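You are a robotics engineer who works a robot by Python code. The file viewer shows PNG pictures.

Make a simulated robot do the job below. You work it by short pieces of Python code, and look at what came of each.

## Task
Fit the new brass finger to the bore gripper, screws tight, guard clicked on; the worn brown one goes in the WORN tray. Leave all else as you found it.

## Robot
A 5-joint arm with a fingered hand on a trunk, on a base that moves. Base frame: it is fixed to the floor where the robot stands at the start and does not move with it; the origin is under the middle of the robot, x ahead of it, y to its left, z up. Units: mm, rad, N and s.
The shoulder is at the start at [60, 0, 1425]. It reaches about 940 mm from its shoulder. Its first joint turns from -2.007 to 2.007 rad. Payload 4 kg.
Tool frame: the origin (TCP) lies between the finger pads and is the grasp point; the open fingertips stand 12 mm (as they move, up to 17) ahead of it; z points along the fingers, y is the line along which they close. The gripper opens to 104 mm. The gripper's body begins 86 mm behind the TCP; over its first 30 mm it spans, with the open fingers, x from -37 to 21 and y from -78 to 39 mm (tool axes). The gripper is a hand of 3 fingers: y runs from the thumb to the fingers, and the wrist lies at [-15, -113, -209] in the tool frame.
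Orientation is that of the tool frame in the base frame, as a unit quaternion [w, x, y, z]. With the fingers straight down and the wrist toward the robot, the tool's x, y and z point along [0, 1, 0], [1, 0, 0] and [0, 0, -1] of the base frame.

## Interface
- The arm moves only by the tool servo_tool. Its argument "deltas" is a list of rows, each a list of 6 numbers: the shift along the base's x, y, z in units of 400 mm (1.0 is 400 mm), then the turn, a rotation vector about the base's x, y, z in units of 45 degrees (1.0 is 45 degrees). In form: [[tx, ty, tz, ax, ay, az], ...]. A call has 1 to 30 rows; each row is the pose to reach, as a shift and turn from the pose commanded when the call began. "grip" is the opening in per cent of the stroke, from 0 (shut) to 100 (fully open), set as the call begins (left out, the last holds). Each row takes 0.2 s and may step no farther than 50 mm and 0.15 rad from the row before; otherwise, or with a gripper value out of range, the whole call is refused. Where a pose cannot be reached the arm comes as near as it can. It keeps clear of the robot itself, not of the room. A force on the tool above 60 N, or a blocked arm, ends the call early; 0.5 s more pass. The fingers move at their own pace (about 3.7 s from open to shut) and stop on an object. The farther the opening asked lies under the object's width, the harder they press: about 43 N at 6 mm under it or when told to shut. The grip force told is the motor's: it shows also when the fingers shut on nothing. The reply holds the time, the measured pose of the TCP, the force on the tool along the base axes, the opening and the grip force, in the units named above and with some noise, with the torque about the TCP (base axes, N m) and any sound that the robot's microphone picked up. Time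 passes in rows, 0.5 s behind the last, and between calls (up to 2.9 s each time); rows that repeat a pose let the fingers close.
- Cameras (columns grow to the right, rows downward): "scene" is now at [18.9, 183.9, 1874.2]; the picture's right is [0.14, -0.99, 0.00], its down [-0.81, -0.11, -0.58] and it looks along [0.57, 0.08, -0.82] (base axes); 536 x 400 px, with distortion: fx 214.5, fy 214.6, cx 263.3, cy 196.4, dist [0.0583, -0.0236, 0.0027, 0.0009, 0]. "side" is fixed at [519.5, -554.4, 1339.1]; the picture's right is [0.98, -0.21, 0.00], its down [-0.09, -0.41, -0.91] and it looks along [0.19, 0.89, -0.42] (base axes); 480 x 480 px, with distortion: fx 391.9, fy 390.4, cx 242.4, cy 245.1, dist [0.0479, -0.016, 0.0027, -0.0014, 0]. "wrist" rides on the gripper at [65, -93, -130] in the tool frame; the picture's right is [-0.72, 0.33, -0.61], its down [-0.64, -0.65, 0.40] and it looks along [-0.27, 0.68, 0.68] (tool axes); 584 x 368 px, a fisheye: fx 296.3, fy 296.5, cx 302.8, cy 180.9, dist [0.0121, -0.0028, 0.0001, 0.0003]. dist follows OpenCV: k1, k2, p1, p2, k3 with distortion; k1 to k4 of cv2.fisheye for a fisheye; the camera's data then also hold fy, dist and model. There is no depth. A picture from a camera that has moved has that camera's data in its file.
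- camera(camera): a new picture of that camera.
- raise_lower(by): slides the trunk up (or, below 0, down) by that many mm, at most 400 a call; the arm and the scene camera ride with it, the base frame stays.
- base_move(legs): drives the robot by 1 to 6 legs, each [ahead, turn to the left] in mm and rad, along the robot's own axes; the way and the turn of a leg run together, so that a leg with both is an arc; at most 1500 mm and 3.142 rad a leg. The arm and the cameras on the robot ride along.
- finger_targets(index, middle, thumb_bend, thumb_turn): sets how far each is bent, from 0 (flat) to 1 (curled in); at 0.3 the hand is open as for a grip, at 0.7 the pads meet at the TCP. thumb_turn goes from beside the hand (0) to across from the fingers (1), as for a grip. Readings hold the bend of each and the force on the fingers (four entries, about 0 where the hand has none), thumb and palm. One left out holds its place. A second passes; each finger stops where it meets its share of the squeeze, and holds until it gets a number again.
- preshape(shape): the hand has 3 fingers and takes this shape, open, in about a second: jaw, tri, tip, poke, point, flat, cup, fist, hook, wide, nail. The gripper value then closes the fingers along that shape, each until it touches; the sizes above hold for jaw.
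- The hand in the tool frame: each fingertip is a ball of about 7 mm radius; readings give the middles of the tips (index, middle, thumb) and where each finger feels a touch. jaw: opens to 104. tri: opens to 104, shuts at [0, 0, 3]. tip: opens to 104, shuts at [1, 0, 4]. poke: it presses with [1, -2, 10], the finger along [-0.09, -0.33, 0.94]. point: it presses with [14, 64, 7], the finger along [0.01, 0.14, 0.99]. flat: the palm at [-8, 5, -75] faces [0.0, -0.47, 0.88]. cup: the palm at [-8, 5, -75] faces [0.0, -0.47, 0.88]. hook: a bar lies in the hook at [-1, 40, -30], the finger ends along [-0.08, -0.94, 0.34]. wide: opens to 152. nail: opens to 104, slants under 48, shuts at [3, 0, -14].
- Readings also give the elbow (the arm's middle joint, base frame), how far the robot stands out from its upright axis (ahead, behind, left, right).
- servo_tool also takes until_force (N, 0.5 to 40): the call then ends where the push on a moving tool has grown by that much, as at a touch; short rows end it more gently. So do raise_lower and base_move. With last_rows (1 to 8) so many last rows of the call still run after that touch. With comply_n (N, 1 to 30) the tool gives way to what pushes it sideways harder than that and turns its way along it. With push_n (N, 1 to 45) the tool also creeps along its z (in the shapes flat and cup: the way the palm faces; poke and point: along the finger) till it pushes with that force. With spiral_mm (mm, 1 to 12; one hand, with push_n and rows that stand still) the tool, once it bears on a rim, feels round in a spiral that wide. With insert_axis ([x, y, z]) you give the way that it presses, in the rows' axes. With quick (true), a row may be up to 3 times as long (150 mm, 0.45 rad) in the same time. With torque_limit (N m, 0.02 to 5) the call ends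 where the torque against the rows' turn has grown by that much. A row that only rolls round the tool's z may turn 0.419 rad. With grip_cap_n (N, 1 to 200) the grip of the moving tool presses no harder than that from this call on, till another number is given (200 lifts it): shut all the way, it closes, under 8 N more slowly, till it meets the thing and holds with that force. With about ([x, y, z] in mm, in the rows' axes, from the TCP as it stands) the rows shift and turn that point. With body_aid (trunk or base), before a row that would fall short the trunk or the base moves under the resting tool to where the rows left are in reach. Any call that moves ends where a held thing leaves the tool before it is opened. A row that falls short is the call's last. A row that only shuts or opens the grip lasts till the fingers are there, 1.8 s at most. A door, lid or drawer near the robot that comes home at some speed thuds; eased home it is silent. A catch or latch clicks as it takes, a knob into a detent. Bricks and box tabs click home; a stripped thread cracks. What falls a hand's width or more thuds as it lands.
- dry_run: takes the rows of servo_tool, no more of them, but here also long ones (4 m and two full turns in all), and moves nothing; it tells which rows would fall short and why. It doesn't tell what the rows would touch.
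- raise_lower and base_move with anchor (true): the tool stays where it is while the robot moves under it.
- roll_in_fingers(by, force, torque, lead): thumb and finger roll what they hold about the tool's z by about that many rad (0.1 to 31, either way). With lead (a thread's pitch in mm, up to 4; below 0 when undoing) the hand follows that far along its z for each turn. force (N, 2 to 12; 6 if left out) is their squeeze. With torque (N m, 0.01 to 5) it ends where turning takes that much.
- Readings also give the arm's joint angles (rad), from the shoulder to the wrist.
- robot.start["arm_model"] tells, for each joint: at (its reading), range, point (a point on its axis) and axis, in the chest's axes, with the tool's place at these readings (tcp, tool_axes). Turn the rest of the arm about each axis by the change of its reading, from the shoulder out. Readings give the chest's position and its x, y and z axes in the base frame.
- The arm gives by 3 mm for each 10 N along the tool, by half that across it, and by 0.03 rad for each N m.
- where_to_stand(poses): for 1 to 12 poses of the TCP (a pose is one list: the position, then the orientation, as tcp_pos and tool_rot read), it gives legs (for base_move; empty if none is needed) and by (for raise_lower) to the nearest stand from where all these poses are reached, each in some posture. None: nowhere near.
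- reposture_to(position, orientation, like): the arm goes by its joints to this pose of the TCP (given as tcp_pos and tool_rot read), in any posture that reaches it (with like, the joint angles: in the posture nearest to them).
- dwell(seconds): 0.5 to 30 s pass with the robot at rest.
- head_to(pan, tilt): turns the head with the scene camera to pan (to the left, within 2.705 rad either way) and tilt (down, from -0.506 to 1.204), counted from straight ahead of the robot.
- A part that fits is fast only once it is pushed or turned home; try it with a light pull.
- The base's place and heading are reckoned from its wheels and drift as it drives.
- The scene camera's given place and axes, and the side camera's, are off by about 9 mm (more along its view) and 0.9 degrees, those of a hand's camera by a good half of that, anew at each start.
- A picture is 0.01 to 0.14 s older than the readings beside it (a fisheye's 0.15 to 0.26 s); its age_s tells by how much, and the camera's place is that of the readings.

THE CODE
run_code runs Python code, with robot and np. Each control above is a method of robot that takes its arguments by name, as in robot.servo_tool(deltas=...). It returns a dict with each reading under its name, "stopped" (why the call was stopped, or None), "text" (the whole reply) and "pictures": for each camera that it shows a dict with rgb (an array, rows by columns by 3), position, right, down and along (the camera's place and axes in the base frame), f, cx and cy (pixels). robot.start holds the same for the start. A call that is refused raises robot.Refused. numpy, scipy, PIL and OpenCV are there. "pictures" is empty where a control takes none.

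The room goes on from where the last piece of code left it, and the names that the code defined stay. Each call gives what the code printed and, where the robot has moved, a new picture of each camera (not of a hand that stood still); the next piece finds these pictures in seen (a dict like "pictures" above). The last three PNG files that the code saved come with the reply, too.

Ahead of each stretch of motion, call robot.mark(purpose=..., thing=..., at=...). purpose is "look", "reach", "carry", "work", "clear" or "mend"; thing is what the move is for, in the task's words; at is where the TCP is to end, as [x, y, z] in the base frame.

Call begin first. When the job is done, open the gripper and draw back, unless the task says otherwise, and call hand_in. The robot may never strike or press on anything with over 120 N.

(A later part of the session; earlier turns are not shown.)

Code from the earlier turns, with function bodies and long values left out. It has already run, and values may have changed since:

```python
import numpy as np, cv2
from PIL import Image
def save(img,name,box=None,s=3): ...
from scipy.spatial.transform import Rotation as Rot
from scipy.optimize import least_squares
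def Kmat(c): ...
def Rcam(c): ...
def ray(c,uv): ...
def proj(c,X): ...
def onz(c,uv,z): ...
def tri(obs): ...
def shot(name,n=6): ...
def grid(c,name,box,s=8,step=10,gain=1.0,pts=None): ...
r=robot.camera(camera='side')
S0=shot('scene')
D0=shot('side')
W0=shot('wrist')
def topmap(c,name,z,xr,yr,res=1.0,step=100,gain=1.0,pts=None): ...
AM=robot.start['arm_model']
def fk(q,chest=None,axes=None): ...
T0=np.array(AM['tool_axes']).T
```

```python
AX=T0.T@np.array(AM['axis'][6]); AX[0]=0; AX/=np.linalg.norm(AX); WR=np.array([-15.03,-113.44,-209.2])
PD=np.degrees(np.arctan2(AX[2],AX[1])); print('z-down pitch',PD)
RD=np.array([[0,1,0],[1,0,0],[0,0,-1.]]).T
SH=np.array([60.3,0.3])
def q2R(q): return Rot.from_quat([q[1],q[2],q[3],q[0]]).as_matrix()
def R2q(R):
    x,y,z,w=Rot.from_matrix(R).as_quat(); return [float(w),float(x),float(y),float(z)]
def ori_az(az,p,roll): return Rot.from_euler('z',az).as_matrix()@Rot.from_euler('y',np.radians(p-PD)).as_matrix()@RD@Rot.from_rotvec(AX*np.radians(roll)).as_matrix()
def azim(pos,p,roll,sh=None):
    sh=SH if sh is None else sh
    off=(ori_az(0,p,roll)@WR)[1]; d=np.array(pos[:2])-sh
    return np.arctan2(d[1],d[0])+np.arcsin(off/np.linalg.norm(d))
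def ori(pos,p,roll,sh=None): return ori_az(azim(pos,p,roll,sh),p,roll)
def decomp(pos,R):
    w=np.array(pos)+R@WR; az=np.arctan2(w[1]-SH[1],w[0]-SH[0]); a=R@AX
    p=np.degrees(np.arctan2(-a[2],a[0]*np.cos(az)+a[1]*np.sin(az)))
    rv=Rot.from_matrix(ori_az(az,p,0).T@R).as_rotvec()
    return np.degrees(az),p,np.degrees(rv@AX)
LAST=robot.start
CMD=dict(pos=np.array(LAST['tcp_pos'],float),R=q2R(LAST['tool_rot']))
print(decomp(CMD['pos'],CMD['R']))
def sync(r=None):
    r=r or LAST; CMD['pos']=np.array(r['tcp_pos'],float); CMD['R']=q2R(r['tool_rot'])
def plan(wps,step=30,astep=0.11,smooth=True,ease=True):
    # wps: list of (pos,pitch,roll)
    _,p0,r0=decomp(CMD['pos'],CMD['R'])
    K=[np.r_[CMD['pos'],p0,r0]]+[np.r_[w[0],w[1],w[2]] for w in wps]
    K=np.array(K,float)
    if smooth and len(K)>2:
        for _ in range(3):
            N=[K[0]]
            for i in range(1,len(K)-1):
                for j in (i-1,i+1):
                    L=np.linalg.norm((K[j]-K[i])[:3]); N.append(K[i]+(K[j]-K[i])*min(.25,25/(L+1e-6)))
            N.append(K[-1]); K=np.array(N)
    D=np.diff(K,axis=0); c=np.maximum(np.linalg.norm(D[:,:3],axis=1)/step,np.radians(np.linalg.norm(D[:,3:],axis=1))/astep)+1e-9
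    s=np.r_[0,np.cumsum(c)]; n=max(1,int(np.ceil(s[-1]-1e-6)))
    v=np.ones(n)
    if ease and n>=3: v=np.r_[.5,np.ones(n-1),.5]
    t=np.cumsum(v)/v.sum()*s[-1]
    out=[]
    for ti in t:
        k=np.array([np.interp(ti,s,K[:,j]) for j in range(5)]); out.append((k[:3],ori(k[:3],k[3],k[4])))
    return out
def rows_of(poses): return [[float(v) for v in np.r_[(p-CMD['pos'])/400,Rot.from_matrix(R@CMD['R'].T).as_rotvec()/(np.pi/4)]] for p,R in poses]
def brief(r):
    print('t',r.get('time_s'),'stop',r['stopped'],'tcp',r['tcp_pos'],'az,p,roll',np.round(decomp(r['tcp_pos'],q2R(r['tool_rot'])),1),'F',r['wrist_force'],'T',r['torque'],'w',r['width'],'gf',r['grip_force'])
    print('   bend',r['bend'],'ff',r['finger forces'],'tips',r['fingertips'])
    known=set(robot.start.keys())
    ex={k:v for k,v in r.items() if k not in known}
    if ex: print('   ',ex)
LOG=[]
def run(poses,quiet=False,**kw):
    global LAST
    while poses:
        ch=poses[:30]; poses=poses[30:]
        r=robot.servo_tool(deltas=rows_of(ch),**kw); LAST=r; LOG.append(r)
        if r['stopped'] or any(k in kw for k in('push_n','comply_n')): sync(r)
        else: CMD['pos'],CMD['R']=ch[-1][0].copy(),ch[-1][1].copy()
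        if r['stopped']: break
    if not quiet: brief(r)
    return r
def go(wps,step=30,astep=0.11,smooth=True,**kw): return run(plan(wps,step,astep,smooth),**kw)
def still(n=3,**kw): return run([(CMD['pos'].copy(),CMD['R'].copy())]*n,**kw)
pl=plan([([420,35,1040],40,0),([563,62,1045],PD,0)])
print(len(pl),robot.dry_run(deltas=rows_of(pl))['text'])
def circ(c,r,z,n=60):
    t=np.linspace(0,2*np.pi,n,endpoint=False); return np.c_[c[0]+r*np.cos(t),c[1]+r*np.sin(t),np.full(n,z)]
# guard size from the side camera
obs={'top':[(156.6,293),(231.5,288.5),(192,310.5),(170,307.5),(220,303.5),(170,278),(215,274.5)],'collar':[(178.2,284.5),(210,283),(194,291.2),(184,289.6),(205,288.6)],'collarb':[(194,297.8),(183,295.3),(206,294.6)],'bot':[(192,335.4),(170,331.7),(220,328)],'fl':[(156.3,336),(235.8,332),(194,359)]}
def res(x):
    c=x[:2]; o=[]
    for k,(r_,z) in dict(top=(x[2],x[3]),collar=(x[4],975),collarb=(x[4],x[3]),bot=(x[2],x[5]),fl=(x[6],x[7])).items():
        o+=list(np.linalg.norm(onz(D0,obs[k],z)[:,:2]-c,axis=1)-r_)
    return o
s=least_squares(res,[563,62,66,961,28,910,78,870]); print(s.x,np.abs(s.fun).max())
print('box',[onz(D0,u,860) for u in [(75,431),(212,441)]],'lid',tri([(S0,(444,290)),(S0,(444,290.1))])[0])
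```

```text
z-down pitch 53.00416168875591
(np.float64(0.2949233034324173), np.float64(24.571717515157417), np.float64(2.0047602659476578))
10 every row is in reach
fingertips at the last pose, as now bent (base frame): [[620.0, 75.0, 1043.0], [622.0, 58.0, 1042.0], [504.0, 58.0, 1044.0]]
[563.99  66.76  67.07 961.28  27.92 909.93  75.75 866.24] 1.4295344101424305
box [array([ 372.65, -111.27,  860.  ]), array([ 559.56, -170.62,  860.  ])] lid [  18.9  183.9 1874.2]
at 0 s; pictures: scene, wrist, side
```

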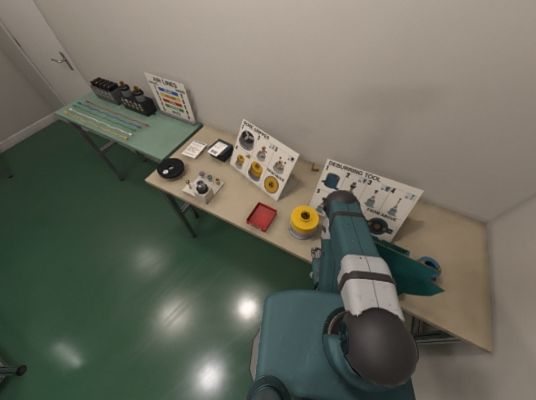

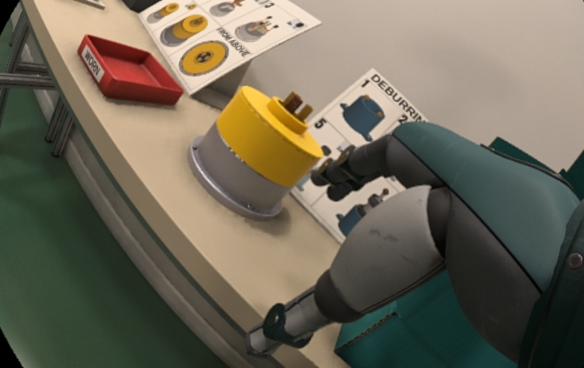

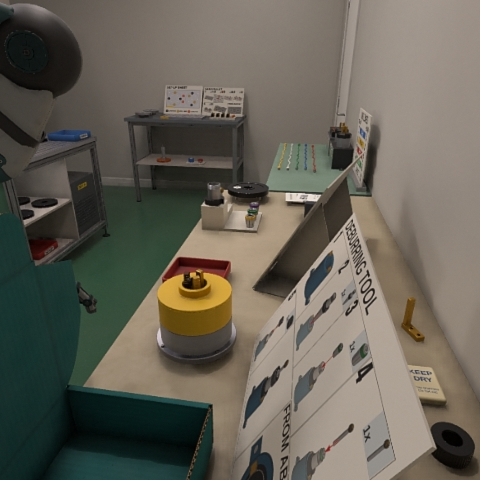

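```python
VIEWS=[]
def look(tag,n=6):
    v=dict(tag=tag,W=shot('wrist',n),D=shot('side',n),S=shot('scene',n),r=LAST,cmd=(CMD['pos'].copy(),CMD['R'].copy())); VIEWS.append(v); return v
VIEWS.append(dict(tag='start',W=W0,D=D0,S=S0,r=robot.start,cmd=(CMD['pos'].copy(),CMD['R'].copy())))
def tipsw(r): return np.array(r['tcp_pos'])+np.array(r['fingertips'])@q2R(r['tool_rot']).T
robot.mark(purpose='reach',thing='guard',at=[563,63,976])
r=go([([420,35,1035],40,0),([563,63,1030],PD,0)],grip=80)
print(r['text'])
V=look('over guard')
grid(V['W'],'a.png',(120,60,440,330),4,step=20,gain=1.3,pts=proj(V['W'],np.r_[tipsw(r),circ([563,63],28,975),circ([563,63],67,961)]))
grid(V['D'],'b.png',(60,80,300,370),4,step=20,gain=1.3,pts=proj(V['D'],np.r_[tipsw(r),circ([563,63],28,975),circ([563,63],67,961)]))
```

```text
t 2.5 stop None tcp [562.5, 64.1, 1031.8] az,p,roll [ 5.6 53.1  0. ] F [1.0, -0.4, 0.1] T [0.01, 0.0, 0.0] w 87.3 gf 6.5
   bend [0.36, 0.38, 0.38, 0.99] ff [0.1, 0.0, 0.0, 0.0, 0.0, 0.0] tips [[5.8, 48.2, 6.6], [-11.6, 48.6, 4.4], [0.0, -48.1, 3.1]]
    {"joints allow a turn about the tool's z of": [0.0, 0.0]}
time_s: 2.5
tcp_pos: [562.5, 64.1, 1031.8]
tool_rot: [0.0, 0.672, 0.74, -0.001]
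wrist_force: [1.0, -0.4, 0.1]
torque: [0.01, 0.0, 0.0]
width: 87.3
grip_force: 6.5
shape: jaw
bend: [0.36, 0.38, 0.38, 0.99]
finger forces: [0.1, 0.0, 0.0, 0.0, 0.0, 0.0]
fingertips: [[5.8, 48.2, 6.6], [-11.6, 48.6, 4.4], [0.0, -48.1, 3.1]]
joint angles: [-0.096, 0.972, 0.0, 2.014, 0.0, -0.489, 0.0]
elbow: [362.1, 27.0, 1584.5]
joints allow a turn about the tool's z of: [0.0, 0.0]
trunk travel left (down, up): [-938.0, 52.0]
robot x, y, heading: [-0.7, 1.9, -0.002]
stands out: [638.0, 286.0, 326.0, 326.0]
chest position: [0.7, -0.1, 1426.1]
chest axes: [[1.0, 0.0, 0.0], [0.0, 1.0, 0.0], [0.0, 0.0, 1.0]]
head pan, tilt: [0.138, 0.956]
at 2 s; pictures: scene, wrist, side, a.png, b.png
```

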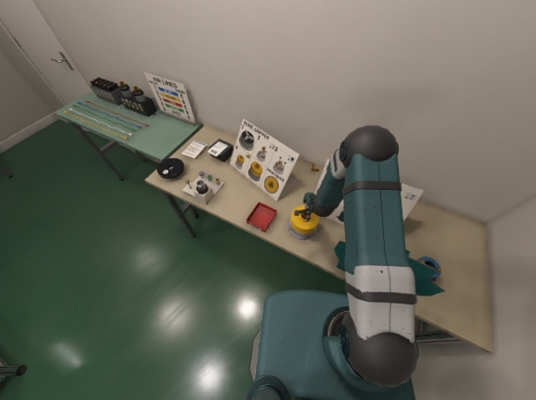

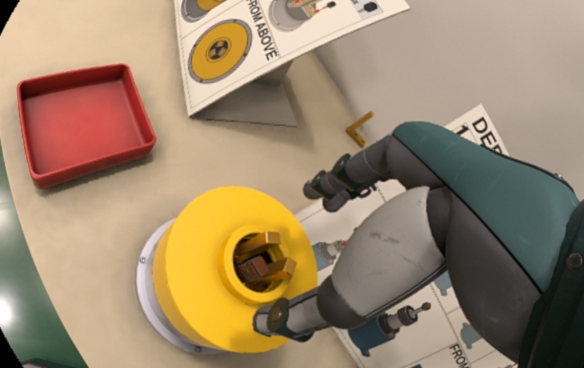

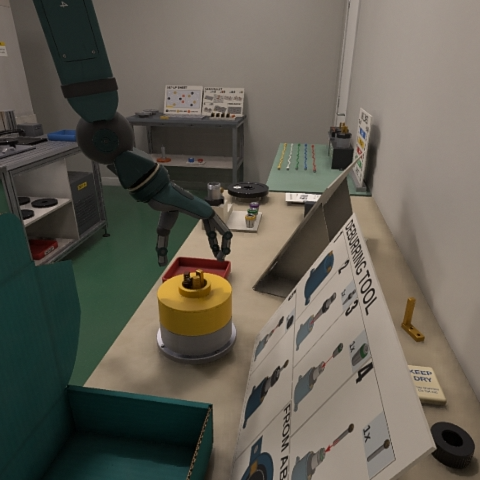

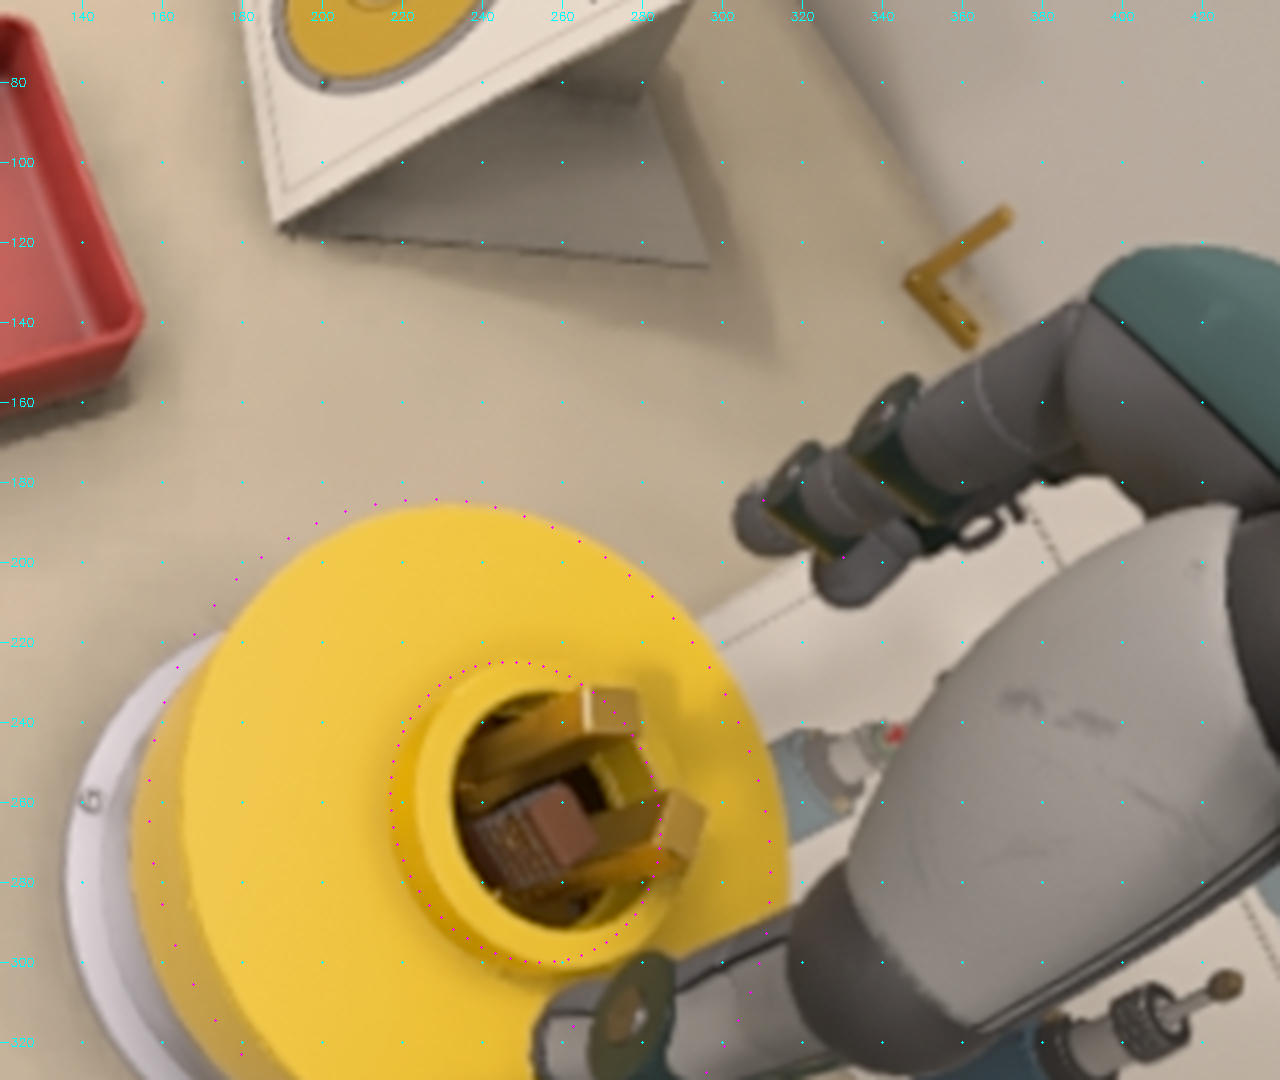

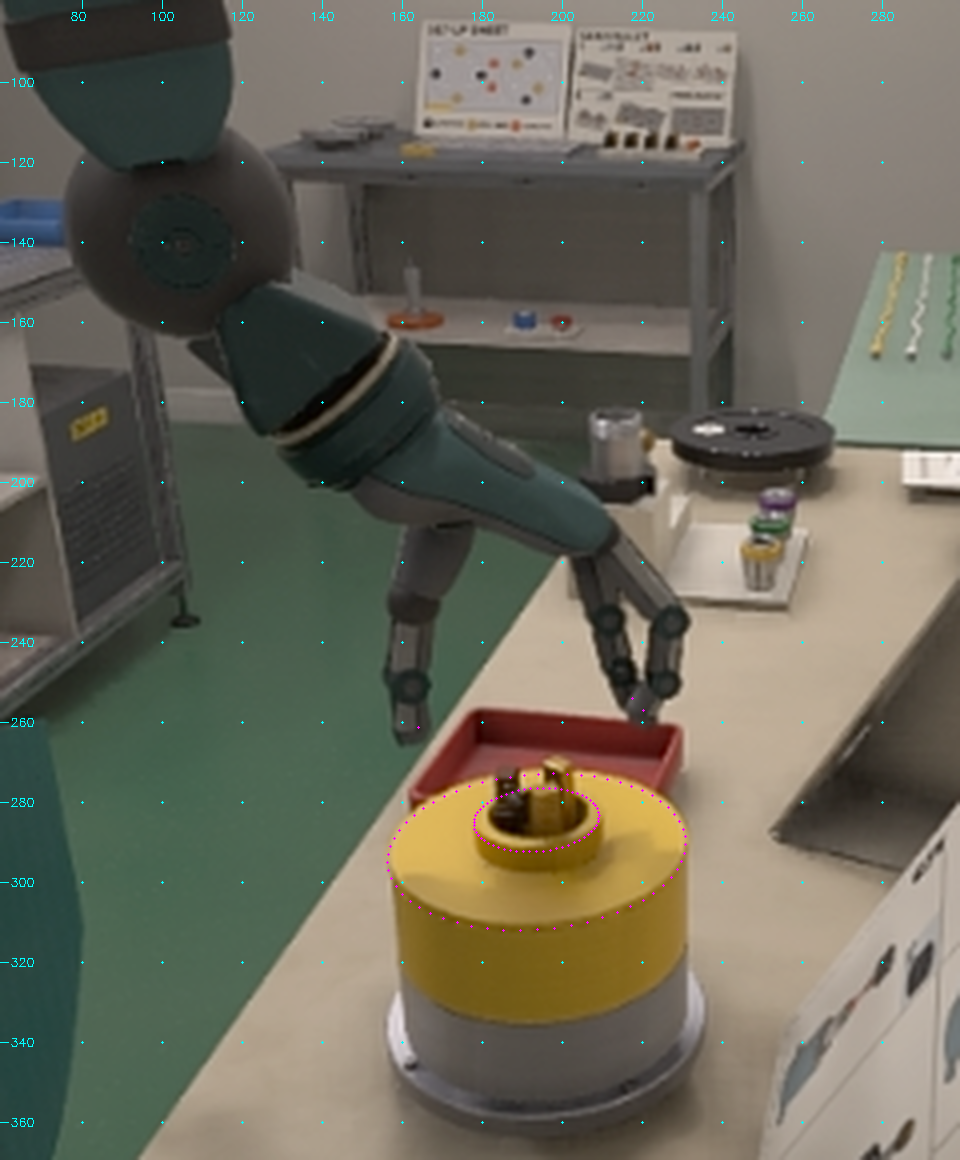

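```python
rr=robot.camera(camera='wrist'); print({k:v for k,v in rr.items() if k!='pictures'})
for i in range(4):
    c=robot.camera(camera='wrist')['pictures']['wrist']; print(c['position'],np.array2string(c['along'],precision=4),np.array2string(c['right'],precision=4))
r=robot.dwell(seconds=0.5); LAST=r; brief(r); V['r']=r
c=robot.camera(camera='wrist')['pictures']['wrist']; print(c['position'],np.array2string(c['along'],precision=4))
R=q2R(r['tool_rot']); print('cam in tool',R.T@(c['position']-r['tcp_pos']), CMD['R'].T@(c['position']-CMD['pos']))
t,T,_,_=fk(r['joint angles']); print('fk',t+r['chest position'])
grid(V['W'],'a.png',(215,170,345,340),7,gain=1.4,pts=proj(V['W'],tipsw(r)))
grid(V['D'],'b.png',(145,225,240,305),12,gain=1.6,pts=proj(V['D'],tipsw(r)))
grid(W0,'c.png',(235,150,365,365),6,gain=1.6,pts=proj(W0,tipsw(robot.start)))
```

```text
{'stopped': None, 'text': 'taken', 'taken': ''}
[ 465.4  120.6 1161.6] [ 0.7057 -0.1995 -0.6799] [ 0.3962 -0.6844  0.612 ]
[ 465.4  120.6 1161.6] [ 0.7057 -0.1995 -0.6799] [ 0.3962 -0.6844  0.612 ]
[ 465.4  120.6 1161.6] [ 0.7057 -0.1995 -0.6799] [ 0.3962 -0.6844  0.612 ]
[ 465.4  120.6 1161.6] [ 0.7057 -0.1995 -0.6799] [ 0.3962 -0.6844  0.612 ]
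t 3.0 stop None tcp [562.8, 64.3, 1031.6] az,p,roll [ 5.7 53.   0. ] F [0.0, -0.1, -0.5] T [-0.02, 0.02, 0.0] w 56.7 gf 0.1
   bend [0.45, 0.46, 0.5, 1.0] ff [0.1, 0.0, 0.0, 0.0, 0.0, 0.1] tips [[5.4, 33.6, 8.2], [-10.8, 38.6, 3.2], [1.1, -19.7, 3.0]]
    {'mean force': [0.02, -0.43, 0.15]}
[ 465.5  120.7 1161.3] [ 0.7061 -0.1995 -0.6794]
cam in tool [  65.12  -91.45 -129.87] [  66.63  -91.63 -131.3 ]
fk [ 564.62   63.48 1033.07]
at 3 s; pictures: scene, wrist, side, a.png, b.png, c.png
```

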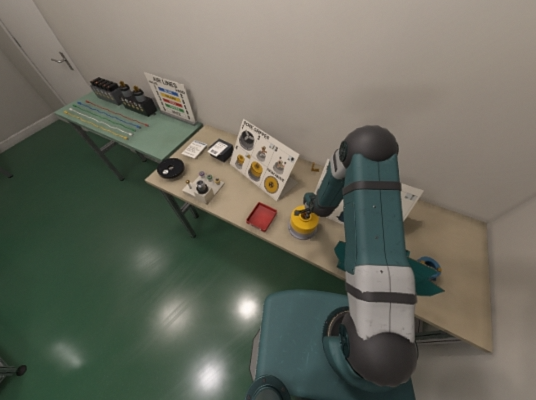

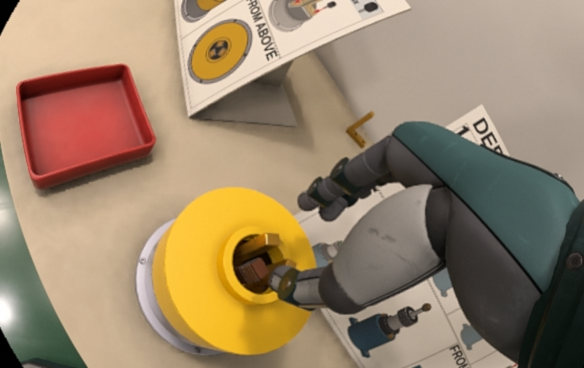

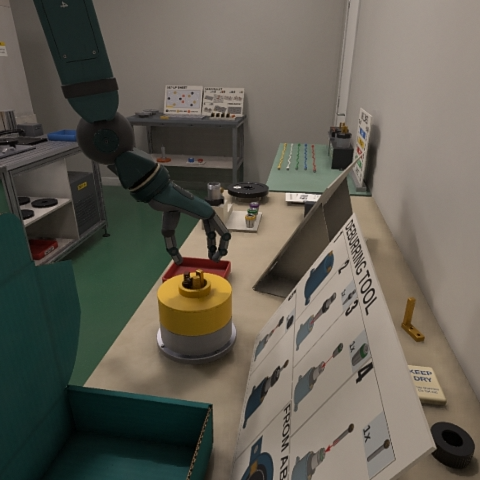

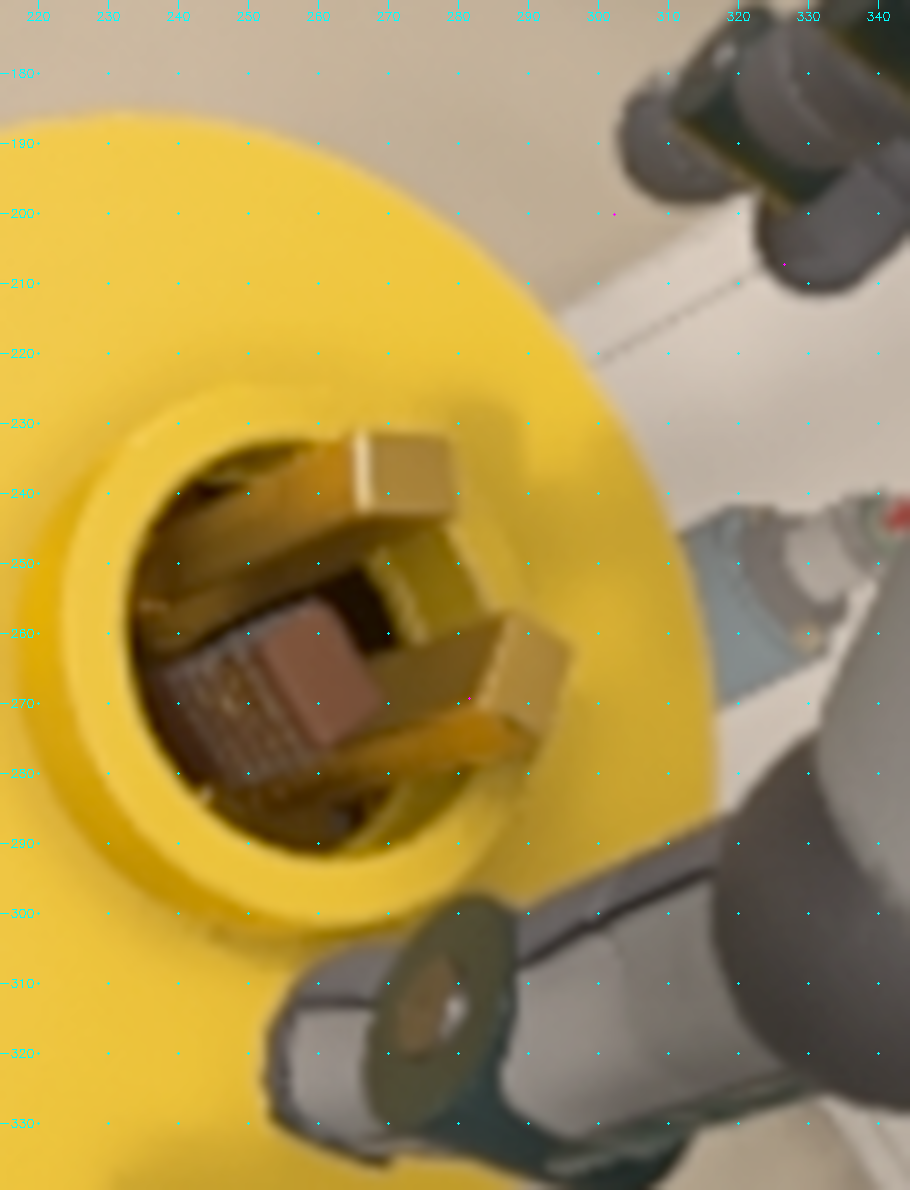

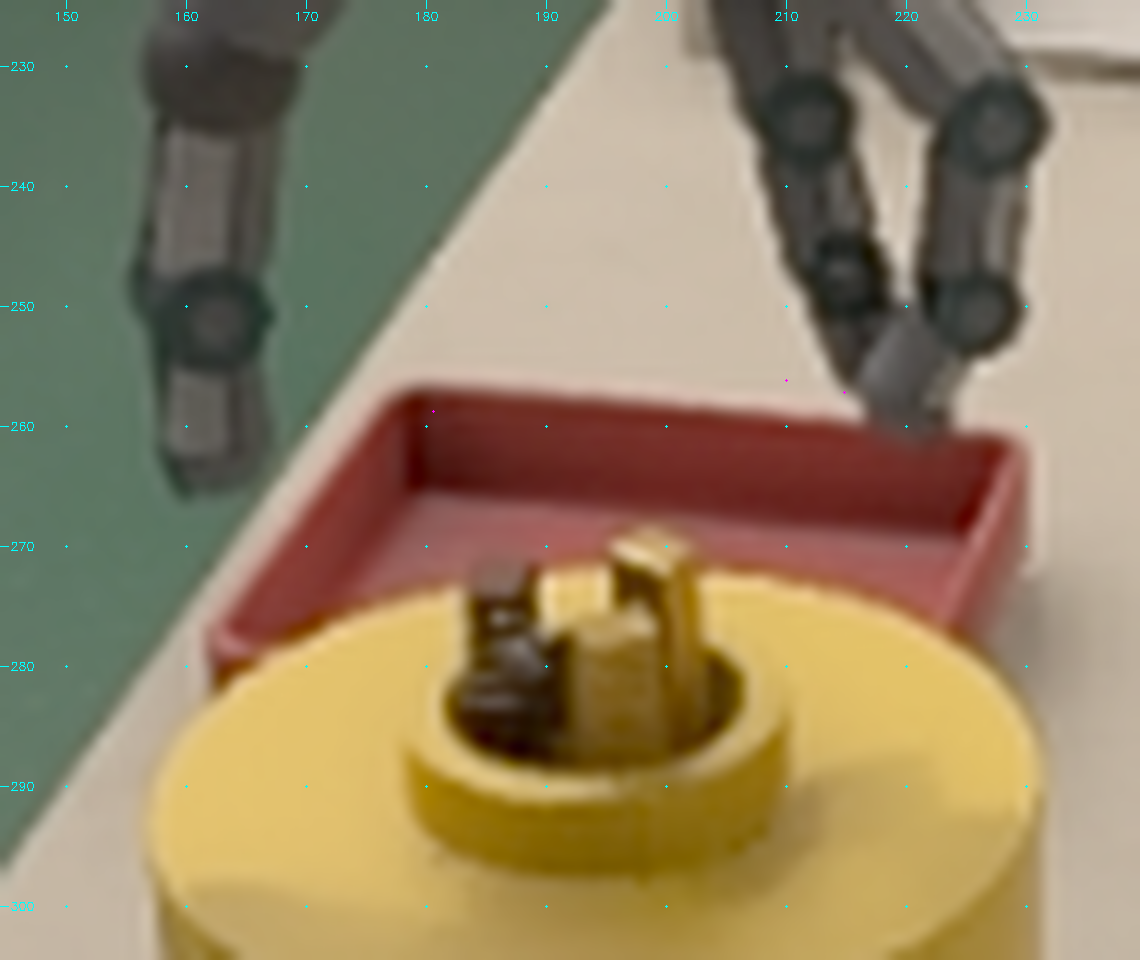

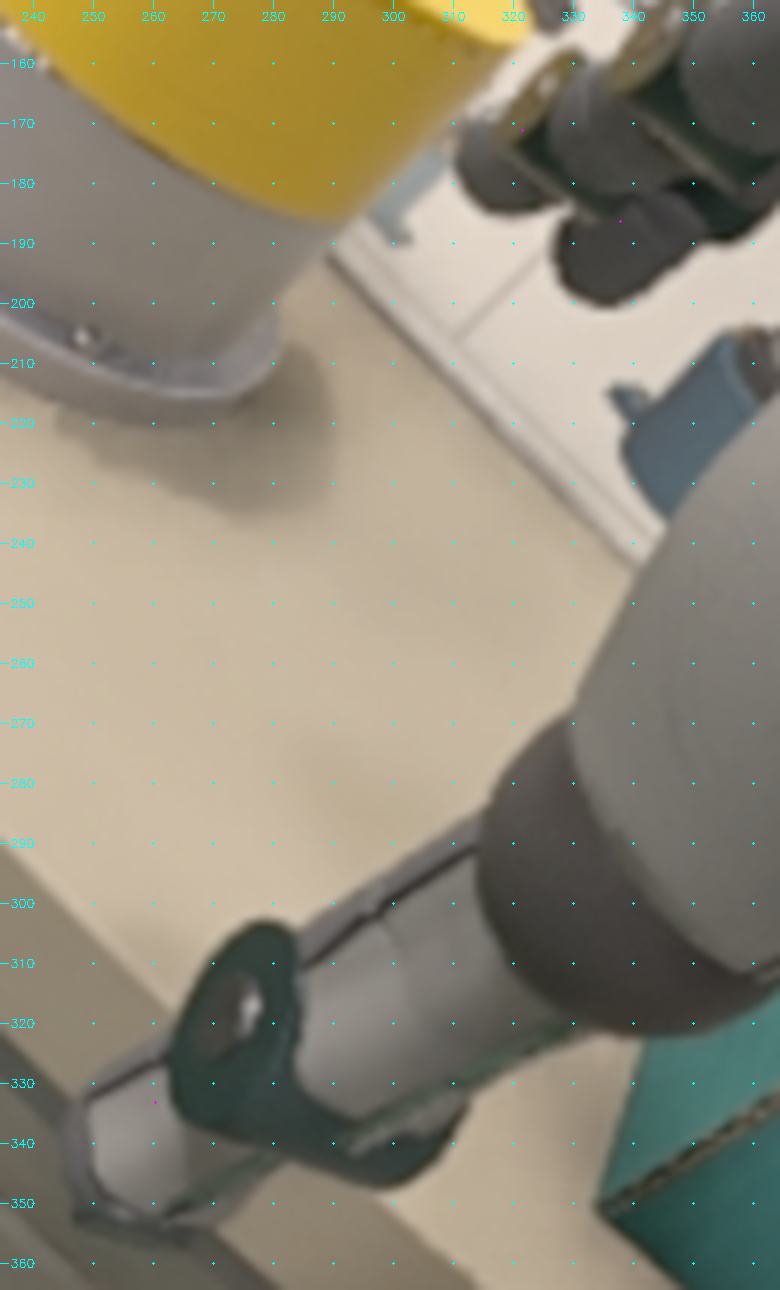

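```python
V['r']=LOG[-1]
V2=look('over guard 2')
r=robot.dwell(seconds=1.0); LAST=r; brief(r)
```

```text
t 4.1 stop None tcp [562.8, 64.3, 1031.5] az,p,roll [ 5.7 53.   0. ] F [0.4, -0.1, 0.2] T [-0.04, 0.0, 0.0] w 81.5 gf 0.0
   bend [0.38, 0.38, 0.39, 0.99] ff [0.0, 0.1, 0.0, 0.1, 0.0, 0.1] tips [[6.0, 48.5, 3.4], [-10.7, 49.1, 3.7], [-1.1, -47.8, 2.7]]
    {'mean force': [-0.11, 0.19, -0.15]}
at 4 s; pictures: scene, wrist, side
```

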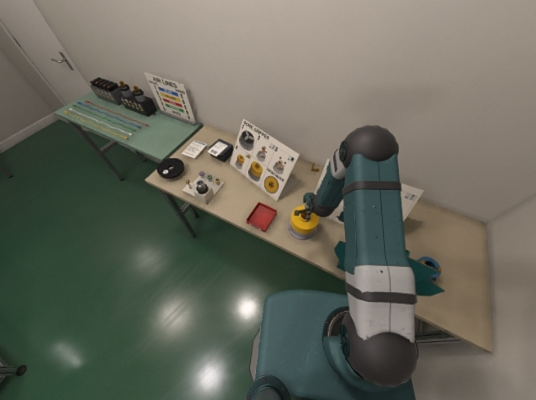

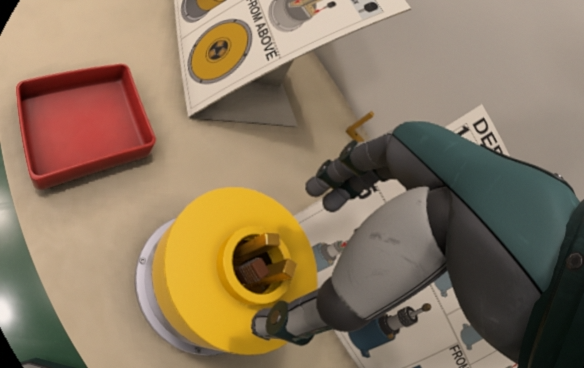

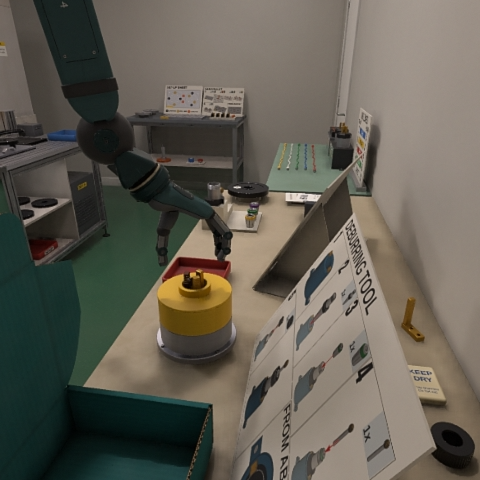

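```python
V3=look('over guard 3')
grid(V3['W'],'a.png',(235,150,375,345),6,gain=1.6,pts=proj(V3['W'],tipsw(r)))
grid(V3['D'],'b.png',(145,195,240,275),12,gain=1.6,pts=proj(V3['D'],tipsw(r)))
grid(V2['D'],'c.png',(145,195,240,275),12,gain=1.6,pts=proj(V2['D'],tipsw(V2['r'])))
```

```text
at 4 s; pictures: a.png, b.png, c.png
```

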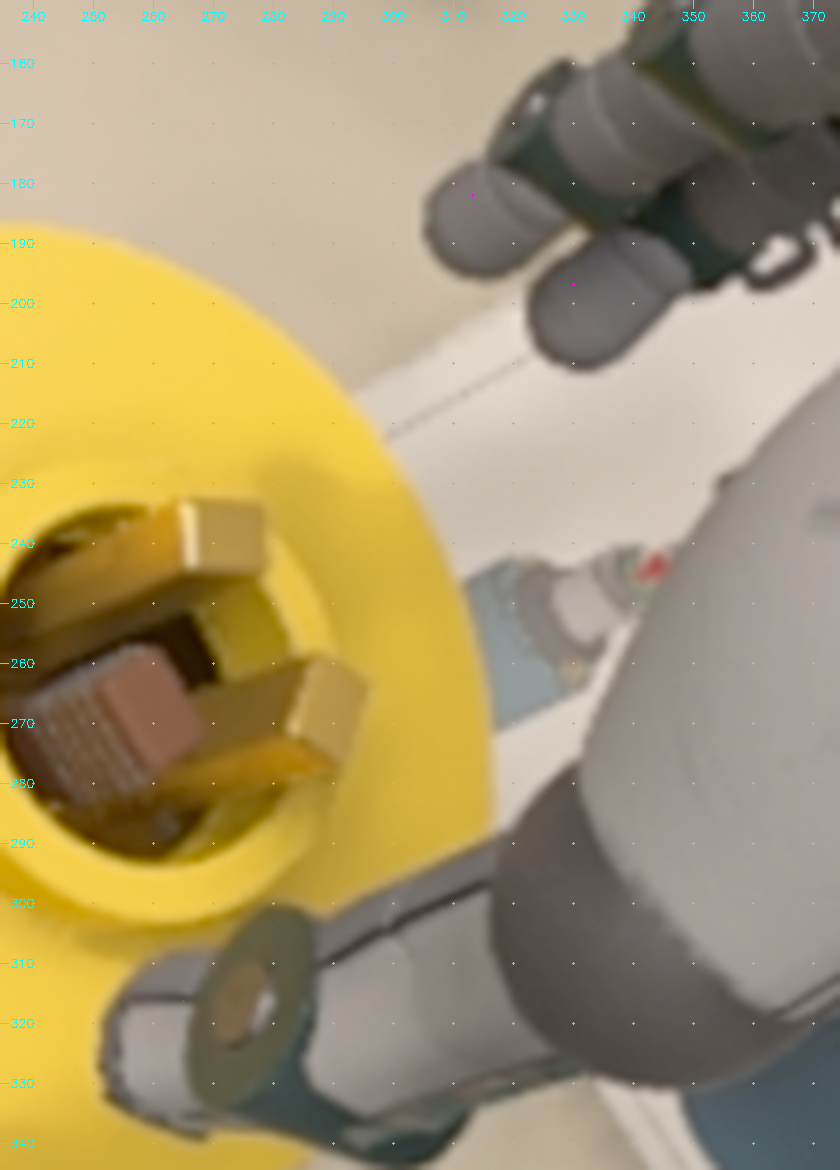

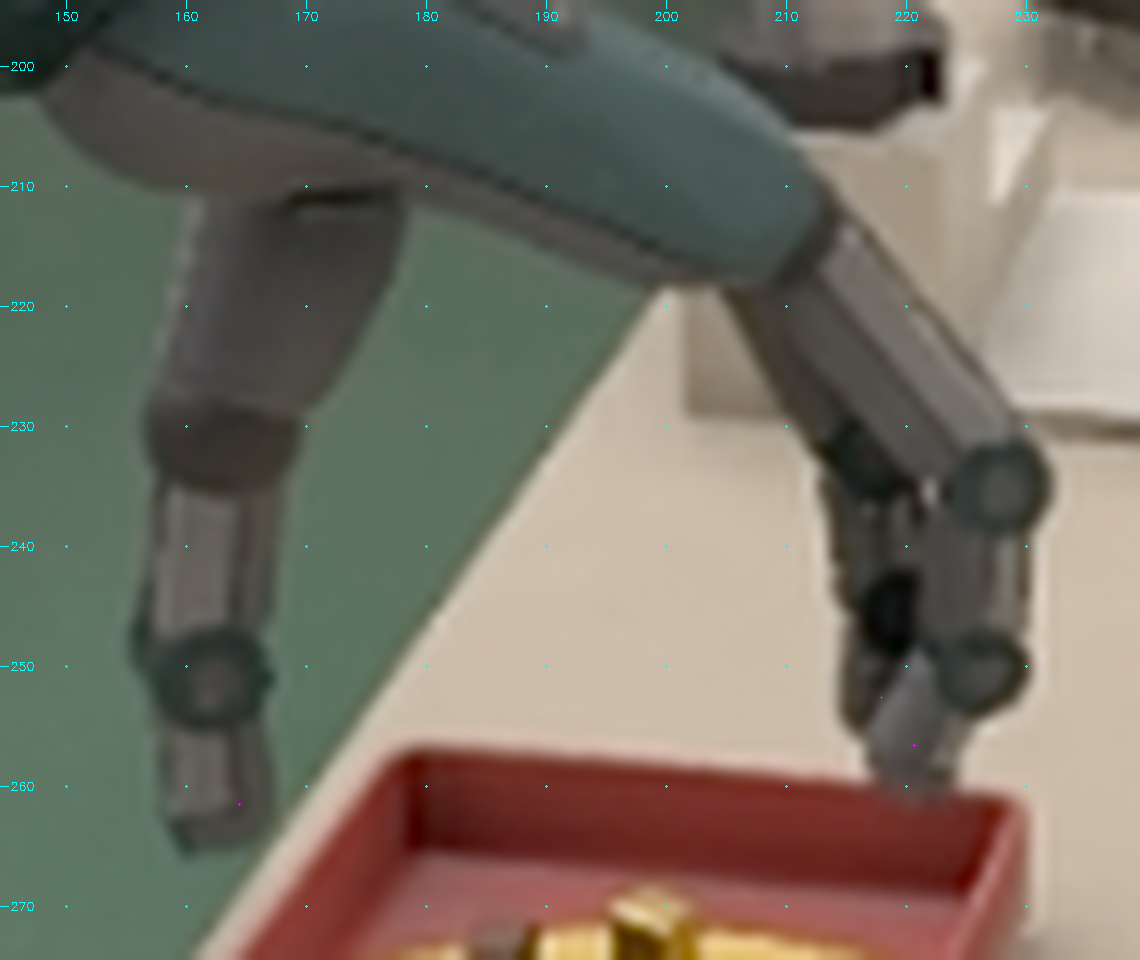

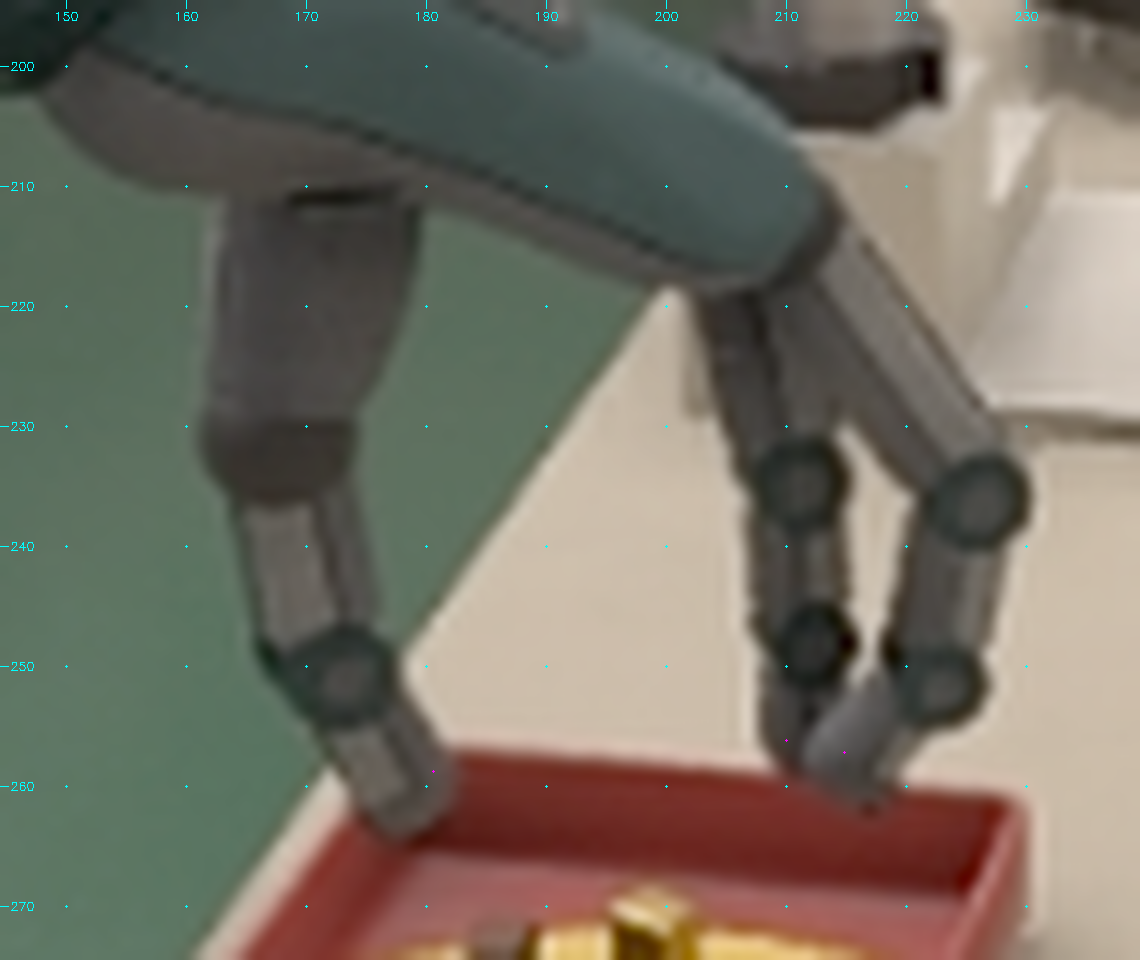

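```python
VS={'s':VIEWS[0],'g':V3}
CAL=dict(W=np.zeros(6),D=np.zeros(6),S=np.zeros(6))
def cor(c,x,dp=None):
    c=dict(c); R=Rcam(c); c['position']=c['position']+R@x[:3]+(0 if dp is None else dp); R=R@Rot.from_rotvec(np.radians(x[3:])).as_matrix()
    c['right'],c['down'],c['along']=R.T; return c
def cam(v,k): return cor(v[k],CAL[k])
TIPOBS=[('g','W',0,(314.8,186),1),('g','W',1,(332,201.5),1),('g','W',2,(264,323.5),2.5),('s','W',0,(320,175.3),1.5),('s','W',1,(336,191),1.5),('s','W',2,(258.5,339),2.5),
 ('g','D',0,(218.5,252),1),('g','D',1,(220.8,256.8),.7),('g','D',2,(163,261),1)]
PT={'brown':[('g','W',(259.7,266.5)),('s','D',(186.3,273))],'A':[('g','W',(272.3,238.7)),('s','D',(198.8,270.2))],'B':[('g','W',(289,268)),('s','D',(195.3,277.3)),('s','W',(309.5,106.7))],
 'cardc':[('s','S',(277,200.7)),('s','D',(253,288.3)),('s','W',(189.3,94.7)),('g','W',(187.6,116.8))],
 'cardt':[('s','S',(299,154)),('s','W',(321.5,22.5)),('g','W',(410,6))],
 'debt':[('s','S',(327,158.3)),('s','D',(353.3,213)),('s','W',(372.5,68)),('g','W',(481.5,104))],
 'debr':[('s','S',(423.5,190)),('s','D',(435,448))],
 'new':[('s','S',(313,163)),('s','D',(411.2,298.5)),('g','W',(371.3,113.3))]}
CIRC={'gtop':[('s','D',obs['top']),('g','W',[(165,255),(176,218),(200,194),(235,186.7),(270,193),(295,217.5),(310,245),(316.5,275),(172,300),(187,329)]),('s','W',[(243,85.5),(240.2,90),(270,95.5),(322.8,155),(311,136.5),(290,143),(260,118)]),('s','S',[(290.5,216),(318.4,218),(303,205),(305,229)])],
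 'collar':[('s','D',obs['collar']),('g','W',[(223.3,258),(229,238),(250,224.8),(229,283),(245,299),(262,303),(280,296.5)]),('s','W',[(272.5,96),(307.5,126.5)])]}
CI0={'gtop':[564,63,67,961],'collar':[564,63,28,975]}
def bundle(show=True):
    pn=list(PT); cn=list(CIRC); vn=list(VS)
    x0=np.r_[CAL['W'],CAL['D'],CAL['S'],np.zeros(3*len(vn)),np.concatenate([tri([(VS[v][k],uv) for v,k,uv in PT[n]])[0] for n in pn]),564,63,np.concatenate([CI0[n][2:] for n in cn])]
    def un(x):
        C={'W':x[:6],'D':x[6:12],'S':x[12:18]}; i=18
        dv={v:x[i+3*j:i+3*j+3] for j,v in enumerate(vn)}; i+=3*len(vn)
        pp={n:x[i+3*j:i+3*j+3] for j,n in enumerate(pn)}; i+=3*len(pn)
        cc=x[i:i+2]; i+=2
        return C,dv,pp,cc,{n:x[i+2*j:i+2*j+2] for j,n in enumerate(cn)}
    def f(x,verb=False):
        C,dv,pp,cc,ci=un(x); o=[C['W']/[3,3,3,.35,.35,.35],C['D']/[5,5,8,.55,.55,.55],C['S']/[5,5,8,.55,.55,.55]]+[d/.8 for d in dv.values()]
        cm={}
        def g(v,k):
            if (v,k) not in cm: cm[v,k]=cor(VS[v][k],C[k],dv[v] if k=='W' else None)
            return cm[v,k]
        for v,k,i,uv,sg in TIPOBS:
            e=(proj(g(v,k),tipsw(VS[v]['r'])[i]+dv[v])-uv); o.append(e/sg)
            if verb and np.abs(e).max()>1.5: print('tip',v,k,i,e)
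        for n in pn:
            for v,k,uv in PT[n]:
                e=proj(g(v,k),pp[n])-uv; o.append(e/.5)
                if verb and np.abs(e).max()>.9: print(n,v,k,e)
        for n in cn:
            for v,k,uvs in CIRC[n]:
                q=proj(g(v,k),circ(cc,*ci[n],180)); q2=np.roll(q,-1,0); es=[]
                for uv in uvs:
                    j=np.argmin(np.linalg.norm((q+q2)/2-uv,axis=1)); d=q2[j]-q[j]; w=np.array(uv)-q[j]; es.append((d[0]*w[1]-d[1]*w[0])/np.linalg.norm(d))
                o.append(np.array(es)/.7)
                if verb and np.abs(es).max()>1: print(n,v,k,np.array(es))
        o+=EXTRA(pp,cc,ci)
        return np.concatenate(o)
    s=least_squares(f,x0,loss='soft_l1'); C,dv,pp,cc,ci=un(s.x); CAL.update(C)
    if show: f(s.x,True); print(C);print(dv);print(pp);print(cc,ci)
    return dv,pp,cc,ci
EXTRA=lambda pp,cc,ci: []
dv,PP,GC,CI=bundle()
c=(PP['brown']+PP['A']+PP['B'])/3; print(c,[ (np.degrees(np.arctan2(*(PP[k]-c)[1::-1])),np.linalg.norm((PP[k]-c)[:2])) for k in('brown','A','B')])
```

```text
tip g W 2 [ 2.14 -1.13]
tip s W 0 [ 2.26 -0.1 ]
tip s W 1 [ 2.57 -0.8 ]
tip s W 2 [2.99 0.31]
gtop g W [-1.52 -0.42  0.43 -0.45  3.34  0.64 -0.3  -0.35 -0.92  2.4 ]
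gtop s W [ 0.02  0.58  2.98  0.13 -0.13  1.48  2.16]
{'W': array([-0.06, -3.45,  0.82, -0.16, -0.09,  0.17]), 'D': array([ 4.53,  3.5 ,  4.86,  0.22, -0.29, -0.39]), 'S': array([-0.8 , -0.23, -6.09,  0.17, -0.25,  0.18])}
{'s': array([ 0.15, -0.29,  1.78]), 'g': array([-0.21,  0.29, -1.35])}
{'brown': array([553.94,  67.01, 996.16]), 'A': array([575.93,  70.42, 997.31]), 'B': array([567.84,  48.47, 996.2 ]), 'cardc': array([709.12, 210.17, 862.07]), 'cardt': array([ 830.88,  121.28, 1122.39]), 'debt': array([ 815.  ,  -18.22, 1121.8 ]), 'debr': array([ 672.23, -413.39, 1123.65]), 'new': array([976.56,  14.92, 922.41])}
[566.03  61.99] {'gtop': array([ 66.57, 962.18]), 'collar': array([ 28.99, 977.49])}
[565.9   61.97 996.56] [(np.float64(157.15512891058822), np.float64(12.98034589368394)), (np.float64(40.134887599588886), np.float64(13.116475645242621)), (np.float64(-81.84289134936047), np.float64(13.632115410525824))]
at 4 s; pictures: none, as the robot has not moved
```

```python
CMD['pos']=CMD['pos']+[-0.1,0.8,0.9]
robot.mark(purpose='reach',thing='guard',at=[566,63,975])
r=go([([566,63.3,982],PD,0)],step=20,quiet=True)
r=go([([566,63.3,974.5],PD,0)],step=4,until_force=3)
```

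```text
t 6.5 stop stopped in row 2: the force on the tool changed by as much as was asked; the commanded pose now lies on the row's line, as far along as the tool got tcp [566.5, 64.5, 977.5] az,p,roll [ 5.5 53.   0. ] F [0.0, 0.0, 1.1] T [0.01, -0.03, -0.01] w 81.6 gf 0.0
   bend [0.38, 0.38, 0.39, 0.99] ff [0.0, 0.8, 0.1, 0.0, 0.1, 0.0] tips [[6.0, 48.5, 3.4], [-10.7, 49.1, 3.7], [-1.1, -47.8, 2.7]]
    {'touch': [None, [-7.8, 50.0, 11.4], None], "joints allow a turn about the tool's z of": [0.0, 0.0], 'stopped in row 2': "the force on the tool changed by as much as was asked; the commanded pose now lies on the row's line, as far along as the tool got"}
at 6 s; pictures: scene, wrist, side
```

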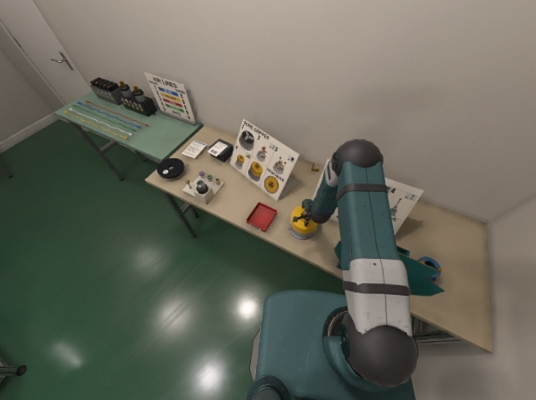

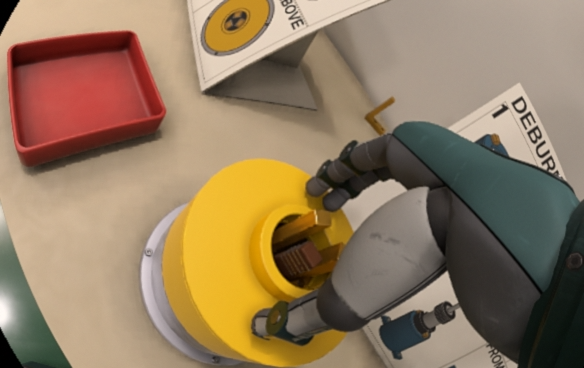

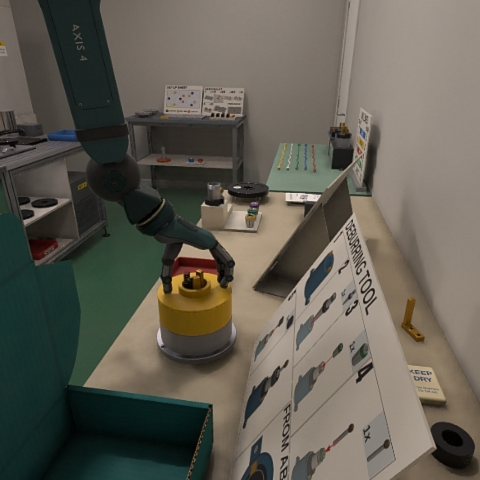

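```python
V4=look('at guard',4)
p=CMD['pos']+[0,0,0.7]
r=run([(p,CMD['R'].copy())]*8,grip=42,grip_cap_n=35)
```

```text
t 9.4 stop None tcp [566.1, 64.7, 977.5] az,p,roll [ 5.6 53.2  0.1] F [-0.9, 3.2, 0.0] T [0.02, 0.0, -0.03] w 43.0 gf 10.4
   bend [0.53, 0.53, 0.55, 1.0] ff [14.6, 8.1, 0.0, 0.0, 23.0, 0.0] tips [[6.4, 30.5, 4.0], [-11.2, 29.9, 4.1], [1.6, -34.0, 2.8]]
    {'mean force': [-0.66, 1.36, 0.04], 'touch': [[6.6, 26.0, 4.7], [-9.8, 25.3, 3.8], [-0.8, -29.8, 3.0]], "joints allow a turn about the tool's z of": [0.0, 0.0]}
at 9 s; pictures: scene, wrist, side
```

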